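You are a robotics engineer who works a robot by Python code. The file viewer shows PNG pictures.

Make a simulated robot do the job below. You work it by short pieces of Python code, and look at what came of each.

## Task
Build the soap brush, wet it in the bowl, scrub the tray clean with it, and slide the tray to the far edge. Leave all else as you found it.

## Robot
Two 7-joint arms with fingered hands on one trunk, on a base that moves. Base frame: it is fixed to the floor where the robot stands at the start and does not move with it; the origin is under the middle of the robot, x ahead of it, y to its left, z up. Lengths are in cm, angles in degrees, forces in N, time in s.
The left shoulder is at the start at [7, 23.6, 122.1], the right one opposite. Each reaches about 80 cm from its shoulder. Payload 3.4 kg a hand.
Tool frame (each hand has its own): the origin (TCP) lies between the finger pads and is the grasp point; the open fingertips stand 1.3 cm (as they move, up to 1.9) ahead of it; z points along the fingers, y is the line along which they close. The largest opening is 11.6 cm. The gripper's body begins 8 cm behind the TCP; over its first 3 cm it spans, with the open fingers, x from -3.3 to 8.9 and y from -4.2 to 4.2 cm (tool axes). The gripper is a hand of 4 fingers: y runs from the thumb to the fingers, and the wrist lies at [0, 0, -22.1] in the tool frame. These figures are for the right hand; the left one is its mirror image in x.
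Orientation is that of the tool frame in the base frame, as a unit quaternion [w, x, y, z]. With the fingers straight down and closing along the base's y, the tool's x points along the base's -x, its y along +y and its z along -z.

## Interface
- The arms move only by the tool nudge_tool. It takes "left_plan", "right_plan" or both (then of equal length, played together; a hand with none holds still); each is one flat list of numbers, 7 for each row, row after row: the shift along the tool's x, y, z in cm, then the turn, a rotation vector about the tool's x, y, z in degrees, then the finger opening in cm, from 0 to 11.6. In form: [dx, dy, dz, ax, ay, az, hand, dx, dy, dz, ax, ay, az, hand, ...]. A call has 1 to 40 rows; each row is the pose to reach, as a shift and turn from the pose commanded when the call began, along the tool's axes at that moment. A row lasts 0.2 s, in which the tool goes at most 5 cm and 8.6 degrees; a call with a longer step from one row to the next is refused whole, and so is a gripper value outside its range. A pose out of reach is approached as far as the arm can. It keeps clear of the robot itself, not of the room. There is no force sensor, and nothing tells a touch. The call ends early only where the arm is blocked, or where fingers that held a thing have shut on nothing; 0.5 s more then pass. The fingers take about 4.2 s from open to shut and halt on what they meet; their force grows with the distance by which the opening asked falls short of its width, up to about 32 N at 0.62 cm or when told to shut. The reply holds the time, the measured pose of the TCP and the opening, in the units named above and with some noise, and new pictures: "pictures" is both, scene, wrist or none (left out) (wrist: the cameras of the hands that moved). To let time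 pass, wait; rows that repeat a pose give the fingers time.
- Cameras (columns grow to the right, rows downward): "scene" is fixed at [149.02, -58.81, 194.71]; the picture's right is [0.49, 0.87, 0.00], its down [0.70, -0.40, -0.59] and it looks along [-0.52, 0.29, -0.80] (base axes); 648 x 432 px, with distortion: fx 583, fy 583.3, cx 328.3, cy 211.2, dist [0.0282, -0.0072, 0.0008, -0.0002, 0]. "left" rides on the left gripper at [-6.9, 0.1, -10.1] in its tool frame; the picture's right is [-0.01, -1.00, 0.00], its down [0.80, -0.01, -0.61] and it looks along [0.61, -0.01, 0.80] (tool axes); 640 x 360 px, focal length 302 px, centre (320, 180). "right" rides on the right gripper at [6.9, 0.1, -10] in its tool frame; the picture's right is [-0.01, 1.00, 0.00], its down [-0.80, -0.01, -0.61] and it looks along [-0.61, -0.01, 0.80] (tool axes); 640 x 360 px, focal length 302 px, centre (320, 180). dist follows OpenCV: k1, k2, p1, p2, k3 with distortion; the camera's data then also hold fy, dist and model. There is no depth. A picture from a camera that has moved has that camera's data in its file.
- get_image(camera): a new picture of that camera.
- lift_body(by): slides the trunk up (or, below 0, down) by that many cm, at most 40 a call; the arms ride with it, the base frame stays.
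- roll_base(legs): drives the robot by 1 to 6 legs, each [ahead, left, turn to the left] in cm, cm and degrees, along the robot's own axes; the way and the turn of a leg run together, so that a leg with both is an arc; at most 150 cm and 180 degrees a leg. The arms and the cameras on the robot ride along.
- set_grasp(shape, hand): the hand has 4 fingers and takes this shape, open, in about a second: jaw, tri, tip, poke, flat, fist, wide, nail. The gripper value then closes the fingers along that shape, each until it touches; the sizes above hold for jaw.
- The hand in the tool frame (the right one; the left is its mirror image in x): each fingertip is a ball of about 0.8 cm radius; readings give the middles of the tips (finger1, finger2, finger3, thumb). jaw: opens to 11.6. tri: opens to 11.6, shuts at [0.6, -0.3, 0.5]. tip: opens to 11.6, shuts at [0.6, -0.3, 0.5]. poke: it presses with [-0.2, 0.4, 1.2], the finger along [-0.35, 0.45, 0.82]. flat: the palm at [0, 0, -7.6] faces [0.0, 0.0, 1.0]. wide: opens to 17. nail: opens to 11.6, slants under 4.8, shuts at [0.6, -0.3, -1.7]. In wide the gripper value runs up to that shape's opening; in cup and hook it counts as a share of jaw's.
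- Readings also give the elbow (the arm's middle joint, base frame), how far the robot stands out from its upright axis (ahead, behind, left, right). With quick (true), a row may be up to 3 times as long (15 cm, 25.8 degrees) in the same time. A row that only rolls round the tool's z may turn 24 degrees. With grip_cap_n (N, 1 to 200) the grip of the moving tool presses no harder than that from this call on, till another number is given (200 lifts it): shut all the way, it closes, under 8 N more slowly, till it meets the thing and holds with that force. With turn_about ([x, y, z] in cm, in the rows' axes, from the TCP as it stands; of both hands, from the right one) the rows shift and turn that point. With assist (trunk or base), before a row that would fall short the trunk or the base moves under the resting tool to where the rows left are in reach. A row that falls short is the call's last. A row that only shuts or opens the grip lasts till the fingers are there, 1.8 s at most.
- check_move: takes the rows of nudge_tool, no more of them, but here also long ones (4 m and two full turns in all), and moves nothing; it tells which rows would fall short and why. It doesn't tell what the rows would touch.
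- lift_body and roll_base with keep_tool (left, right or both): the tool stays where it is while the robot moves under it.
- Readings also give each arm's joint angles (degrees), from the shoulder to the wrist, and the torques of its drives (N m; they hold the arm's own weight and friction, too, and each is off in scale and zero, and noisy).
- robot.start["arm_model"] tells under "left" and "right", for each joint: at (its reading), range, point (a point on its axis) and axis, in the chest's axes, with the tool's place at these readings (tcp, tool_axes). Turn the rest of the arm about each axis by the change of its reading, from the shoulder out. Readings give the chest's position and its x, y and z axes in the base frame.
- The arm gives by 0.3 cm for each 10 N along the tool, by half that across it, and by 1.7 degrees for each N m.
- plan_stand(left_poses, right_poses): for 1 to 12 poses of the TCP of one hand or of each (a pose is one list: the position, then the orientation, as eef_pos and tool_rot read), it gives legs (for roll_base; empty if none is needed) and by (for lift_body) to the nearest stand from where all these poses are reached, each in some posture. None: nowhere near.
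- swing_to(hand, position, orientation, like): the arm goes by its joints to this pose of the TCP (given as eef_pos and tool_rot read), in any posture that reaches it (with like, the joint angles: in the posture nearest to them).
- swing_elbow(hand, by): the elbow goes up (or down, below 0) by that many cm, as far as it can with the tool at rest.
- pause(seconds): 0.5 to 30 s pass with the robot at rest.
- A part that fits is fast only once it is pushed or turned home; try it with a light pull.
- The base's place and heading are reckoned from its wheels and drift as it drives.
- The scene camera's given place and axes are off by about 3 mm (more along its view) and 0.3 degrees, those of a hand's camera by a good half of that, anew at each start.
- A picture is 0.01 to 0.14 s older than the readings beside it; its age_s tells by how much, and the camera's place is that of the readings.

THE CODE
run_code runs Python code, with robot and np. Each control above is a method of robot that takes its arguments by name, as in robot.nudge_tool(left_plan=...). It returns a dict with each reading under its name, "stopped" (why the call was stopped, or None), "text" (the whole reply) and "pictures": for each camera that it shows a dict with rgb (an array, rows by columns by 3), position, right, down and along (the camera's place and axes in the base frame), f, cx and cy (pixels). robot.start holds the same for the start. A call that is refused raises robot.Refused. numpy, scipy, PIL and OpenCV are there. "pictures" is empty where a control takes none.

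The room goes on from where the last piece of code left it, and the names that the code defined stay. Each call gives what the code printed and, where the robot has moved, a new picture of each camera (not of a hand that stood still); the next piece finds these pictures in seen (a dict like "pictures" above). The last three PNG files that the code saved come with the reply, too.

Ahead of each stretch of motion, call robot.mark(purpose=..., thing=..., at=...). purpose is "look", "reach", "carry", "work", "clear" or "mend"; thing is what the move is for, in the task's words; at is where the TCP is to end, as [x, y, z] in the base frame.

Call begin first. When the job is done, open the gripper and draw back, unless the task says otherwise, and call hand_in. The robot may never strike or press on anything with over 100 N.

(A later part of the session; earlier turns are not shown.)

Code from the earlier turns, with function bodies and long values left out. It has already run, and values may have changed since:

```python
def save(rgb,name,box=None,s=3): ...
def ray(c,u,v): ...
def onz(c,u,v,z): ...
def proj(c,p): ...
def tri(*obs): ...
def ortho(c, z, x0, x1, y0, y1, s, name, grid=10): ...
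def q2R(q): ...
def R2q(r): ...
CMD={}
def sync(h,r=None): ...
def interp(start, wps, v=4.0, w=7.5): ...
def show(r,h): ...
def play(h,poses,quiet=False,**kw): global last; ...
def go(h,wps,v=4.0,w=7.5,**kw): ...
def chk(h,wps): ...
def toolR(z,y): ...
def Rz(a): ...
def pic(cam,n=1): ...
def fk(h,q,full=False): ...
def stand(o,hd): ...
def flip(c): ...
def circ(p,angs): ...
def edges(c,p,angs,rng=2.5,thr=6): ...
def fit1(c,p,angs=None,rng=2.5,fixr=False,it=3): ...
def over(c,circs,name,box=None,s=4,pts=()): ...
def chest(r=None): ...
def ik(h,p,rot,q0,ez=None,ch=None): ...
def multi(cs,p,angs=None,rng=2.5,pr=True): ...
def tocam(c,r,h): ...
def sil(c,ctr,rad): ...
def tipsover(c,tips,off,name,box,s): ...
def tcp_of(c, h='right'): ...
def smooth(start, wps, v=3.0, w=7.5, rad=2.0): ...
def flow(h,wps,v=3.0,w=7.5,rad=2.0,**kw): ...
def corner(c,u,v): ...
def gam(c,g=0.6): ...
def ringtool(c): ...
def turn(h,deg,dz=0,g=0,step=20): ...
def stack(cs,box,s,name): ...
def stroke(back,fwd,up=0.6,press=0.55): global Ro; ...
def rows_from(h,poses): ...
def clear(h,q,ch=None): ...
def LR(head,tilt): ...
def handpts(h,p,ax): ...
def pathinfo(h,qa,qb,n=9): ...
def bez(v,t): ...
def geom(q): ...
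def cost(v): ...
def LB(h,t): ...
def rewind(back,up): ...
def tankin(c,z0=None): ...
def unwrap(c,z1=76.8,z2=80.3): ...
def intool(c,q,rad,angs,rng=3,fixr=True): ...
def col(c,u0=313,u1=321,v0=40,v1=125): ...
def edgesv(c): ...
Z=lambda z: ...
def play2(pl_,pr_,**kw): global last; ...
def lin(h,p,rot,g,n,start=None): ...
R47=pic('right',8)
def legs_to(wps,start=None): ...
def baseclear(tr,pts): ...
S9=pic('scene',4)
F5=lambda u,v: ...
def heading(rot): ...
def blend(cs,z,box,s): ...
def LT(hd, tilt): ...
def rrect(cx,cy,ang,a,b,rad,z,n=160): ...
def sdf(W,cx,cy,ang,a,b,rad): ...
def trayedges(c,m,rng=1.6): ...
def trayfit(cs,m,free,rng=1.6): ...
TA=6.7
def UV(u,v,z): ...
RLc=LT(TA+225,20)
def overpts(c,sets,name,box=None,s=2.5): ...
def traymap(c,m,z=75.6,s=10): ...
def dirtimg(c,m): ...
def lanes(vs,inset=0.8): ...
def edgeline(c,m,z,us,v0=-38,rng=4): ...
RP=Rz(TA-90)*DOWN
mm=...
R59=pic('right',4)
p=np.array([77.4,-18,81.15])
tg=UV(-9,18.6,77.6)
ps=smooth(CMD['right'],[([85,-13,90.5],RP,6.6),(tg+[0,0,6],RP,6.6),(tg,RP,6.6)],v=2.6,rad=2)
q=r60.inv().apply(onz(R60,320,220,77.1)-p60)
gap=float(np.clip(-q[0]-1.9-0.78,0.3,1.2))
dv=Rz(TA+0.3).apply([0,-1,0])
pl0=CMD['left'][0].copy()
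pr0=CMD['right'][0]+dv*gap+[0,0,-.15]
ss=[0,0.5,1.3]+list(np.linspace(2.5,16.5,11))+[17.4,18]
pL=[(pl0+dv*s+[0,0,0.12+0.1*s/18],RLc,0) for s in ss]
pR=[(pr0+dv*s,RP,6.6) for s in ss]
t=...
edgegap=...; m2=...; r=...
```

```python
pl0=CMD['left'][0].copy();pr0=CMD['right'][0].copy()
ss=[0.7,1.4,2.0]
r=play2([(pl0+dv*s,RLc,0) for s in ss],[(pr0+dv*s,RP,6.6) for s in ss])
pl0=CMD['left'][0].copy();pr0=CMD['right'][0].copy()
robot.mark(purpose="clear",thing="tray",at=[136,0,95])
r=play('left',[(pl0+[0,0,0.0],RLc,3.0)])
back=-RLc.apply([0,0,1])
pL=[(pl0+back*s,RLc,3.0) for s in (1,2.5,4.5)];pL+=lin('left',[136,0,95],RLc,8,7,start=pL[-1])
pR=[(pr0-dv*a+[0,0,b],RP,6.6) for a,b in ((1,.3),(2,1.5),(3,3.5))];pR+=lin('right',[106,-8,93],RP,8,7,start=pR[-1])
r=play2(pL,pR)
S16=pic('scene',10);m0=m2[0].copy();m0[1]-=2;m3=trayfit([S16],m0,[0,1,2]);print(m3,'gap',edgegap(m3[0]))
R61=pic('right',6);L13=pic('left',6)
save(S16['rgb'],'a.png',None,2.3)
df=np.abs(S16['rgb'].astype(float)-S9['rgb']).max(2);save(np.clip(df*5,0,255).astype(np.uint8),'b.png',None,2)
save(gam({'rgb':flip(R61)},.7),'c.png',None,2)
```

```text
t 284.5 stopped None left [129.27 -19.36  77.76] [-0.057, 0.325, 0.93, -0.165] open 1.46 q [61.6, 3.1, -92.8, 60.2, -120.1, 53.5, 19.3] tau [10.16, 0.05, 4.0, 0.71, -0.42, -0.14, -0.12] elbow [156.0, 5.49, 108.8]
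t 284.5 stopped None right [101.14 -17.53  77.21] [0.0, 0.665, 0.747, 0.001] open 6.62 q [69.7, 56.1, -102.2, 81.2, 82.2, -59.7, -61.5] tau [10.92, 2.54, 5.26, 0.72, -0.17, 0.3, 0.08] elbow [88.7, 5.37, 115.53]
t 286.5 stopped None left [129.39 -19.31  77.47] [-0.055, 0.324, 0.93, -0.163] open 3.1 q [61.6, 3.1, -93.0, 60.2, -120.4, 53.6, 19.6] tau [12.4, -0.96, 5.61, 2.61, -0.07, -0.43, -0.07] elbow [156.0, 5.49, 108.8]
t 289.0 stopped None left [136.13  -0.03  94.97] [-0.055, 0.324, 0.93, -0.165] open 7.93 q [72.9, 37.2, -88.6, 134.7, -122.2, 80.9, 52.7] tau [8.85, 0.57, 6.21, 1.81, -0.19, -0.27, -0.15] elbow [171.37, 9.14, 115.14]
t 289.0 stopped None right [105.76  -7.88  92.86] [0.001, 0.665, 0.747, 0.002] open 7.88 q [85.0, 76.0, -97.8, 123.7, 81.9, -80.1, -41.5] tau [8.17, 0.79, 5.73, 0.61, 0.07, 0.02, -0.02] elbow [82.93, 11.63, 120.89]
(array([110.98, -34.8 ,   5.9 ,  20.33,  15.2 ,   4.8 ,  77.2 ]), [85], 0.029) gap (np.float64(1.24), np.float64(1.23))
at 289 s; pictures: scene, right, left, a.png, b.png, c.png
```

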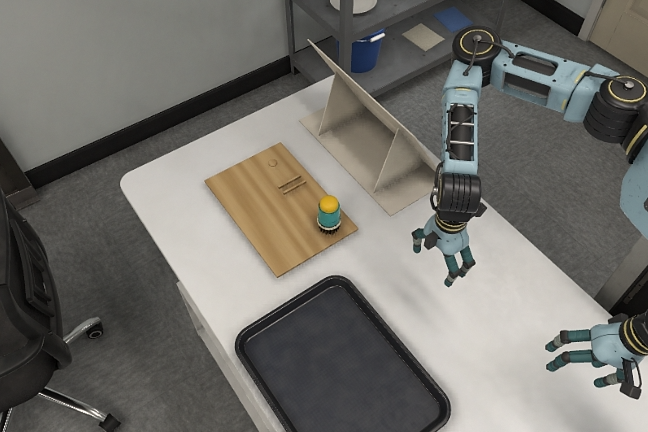

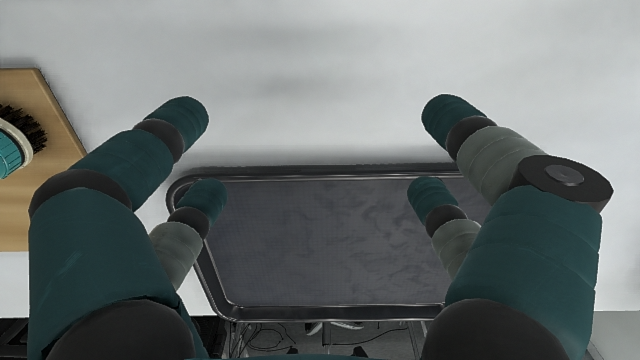

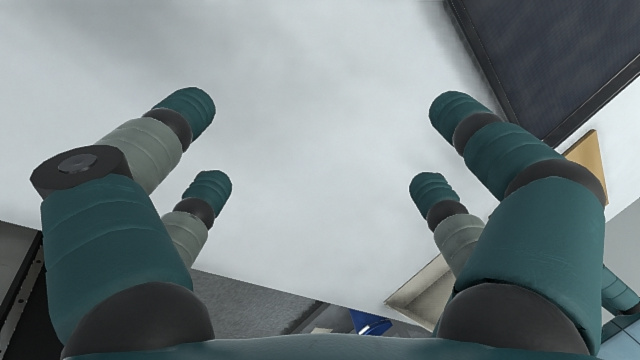

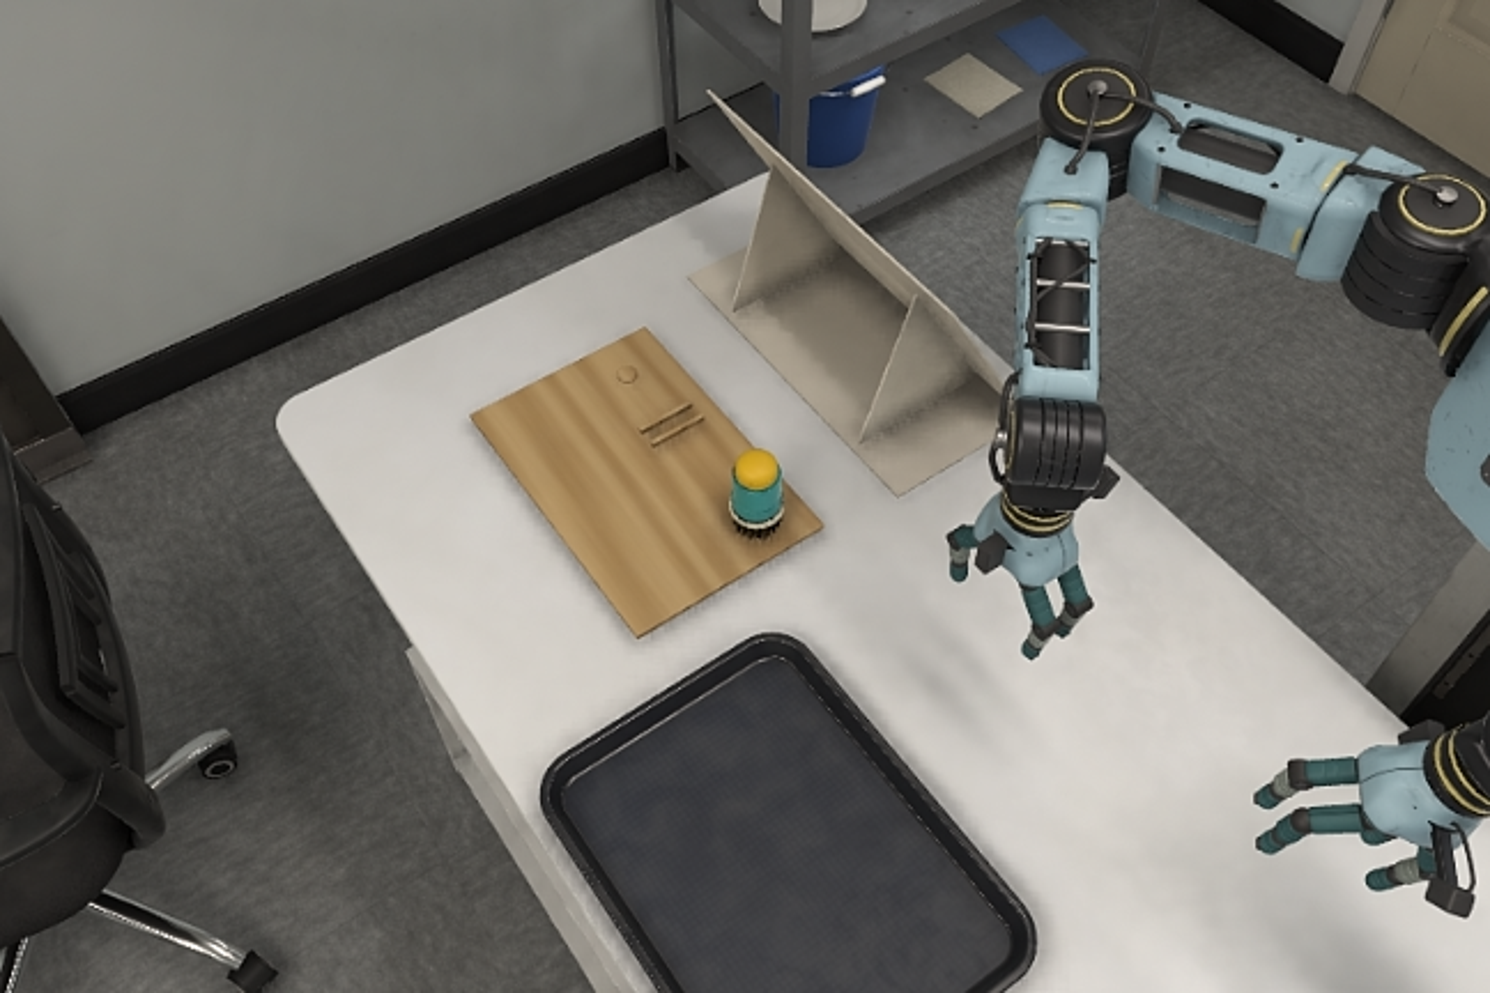

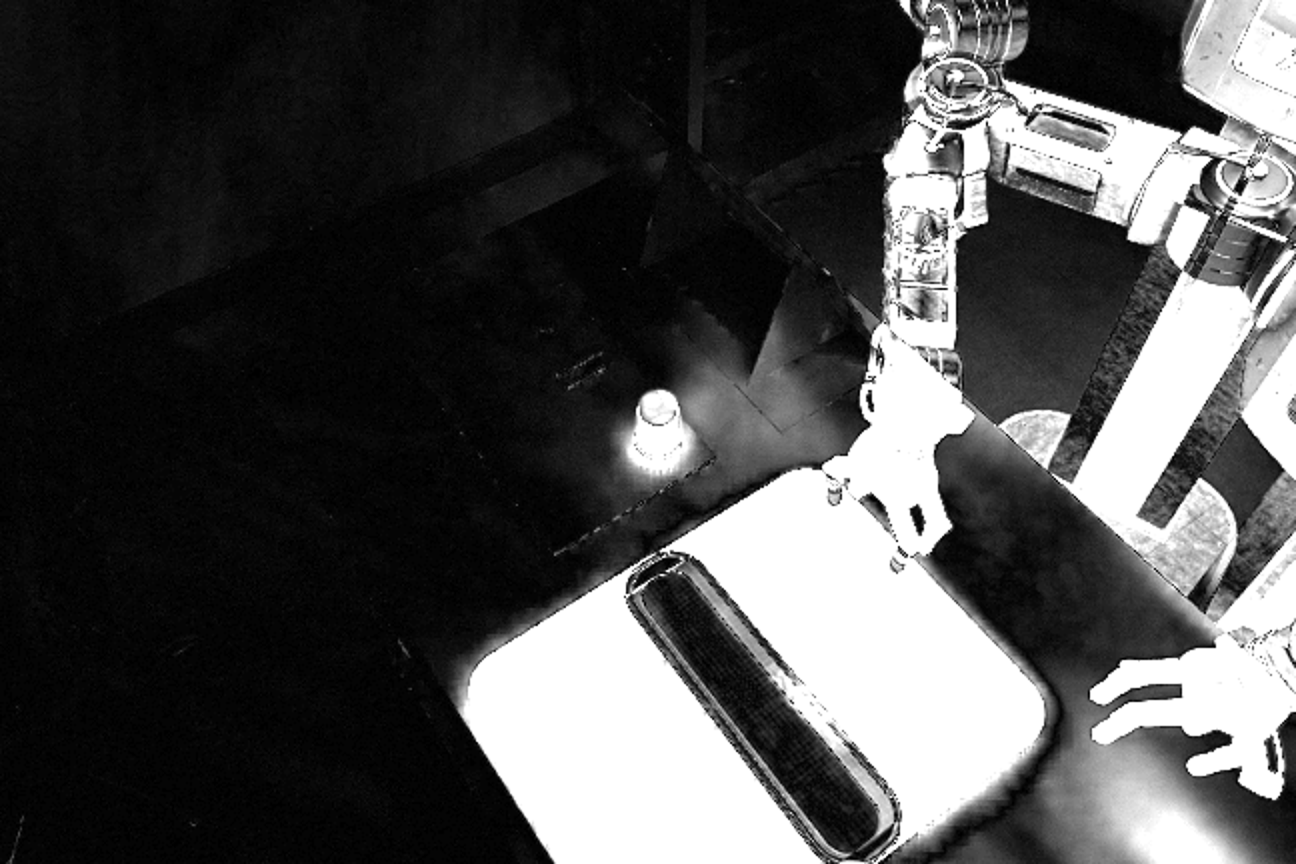

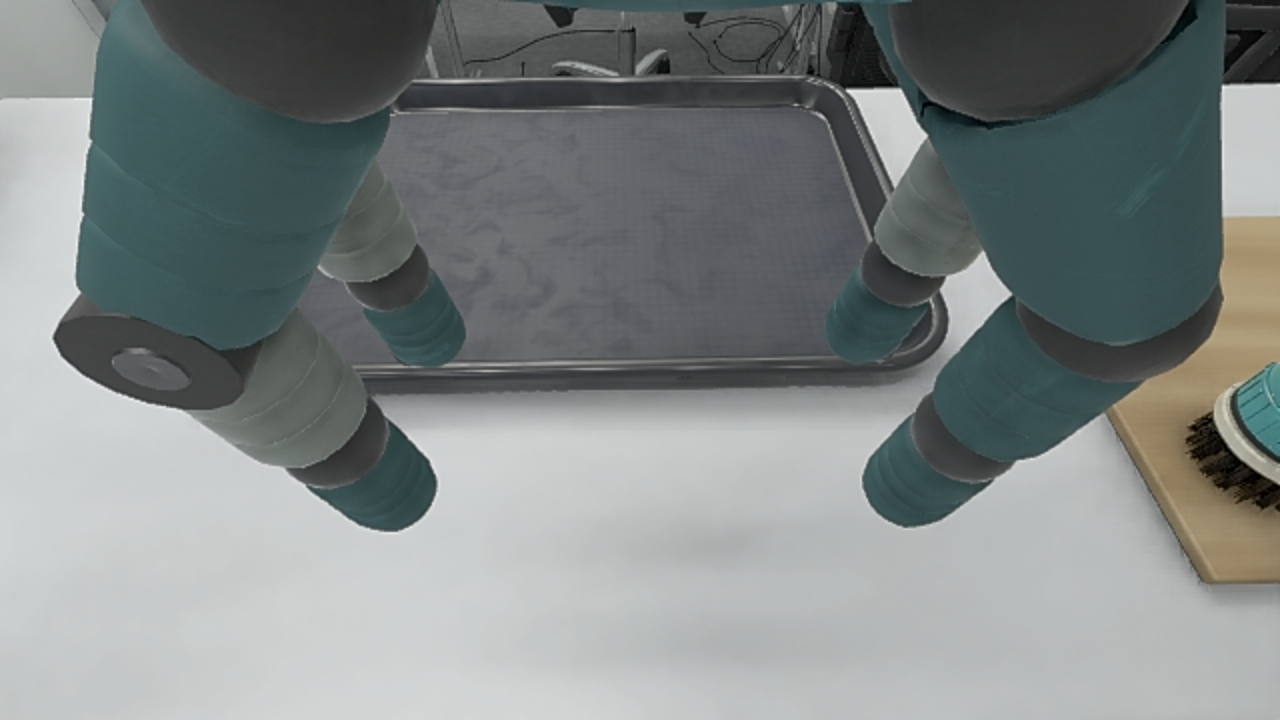

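Request:
hand_in()

```text
Handed in.
```

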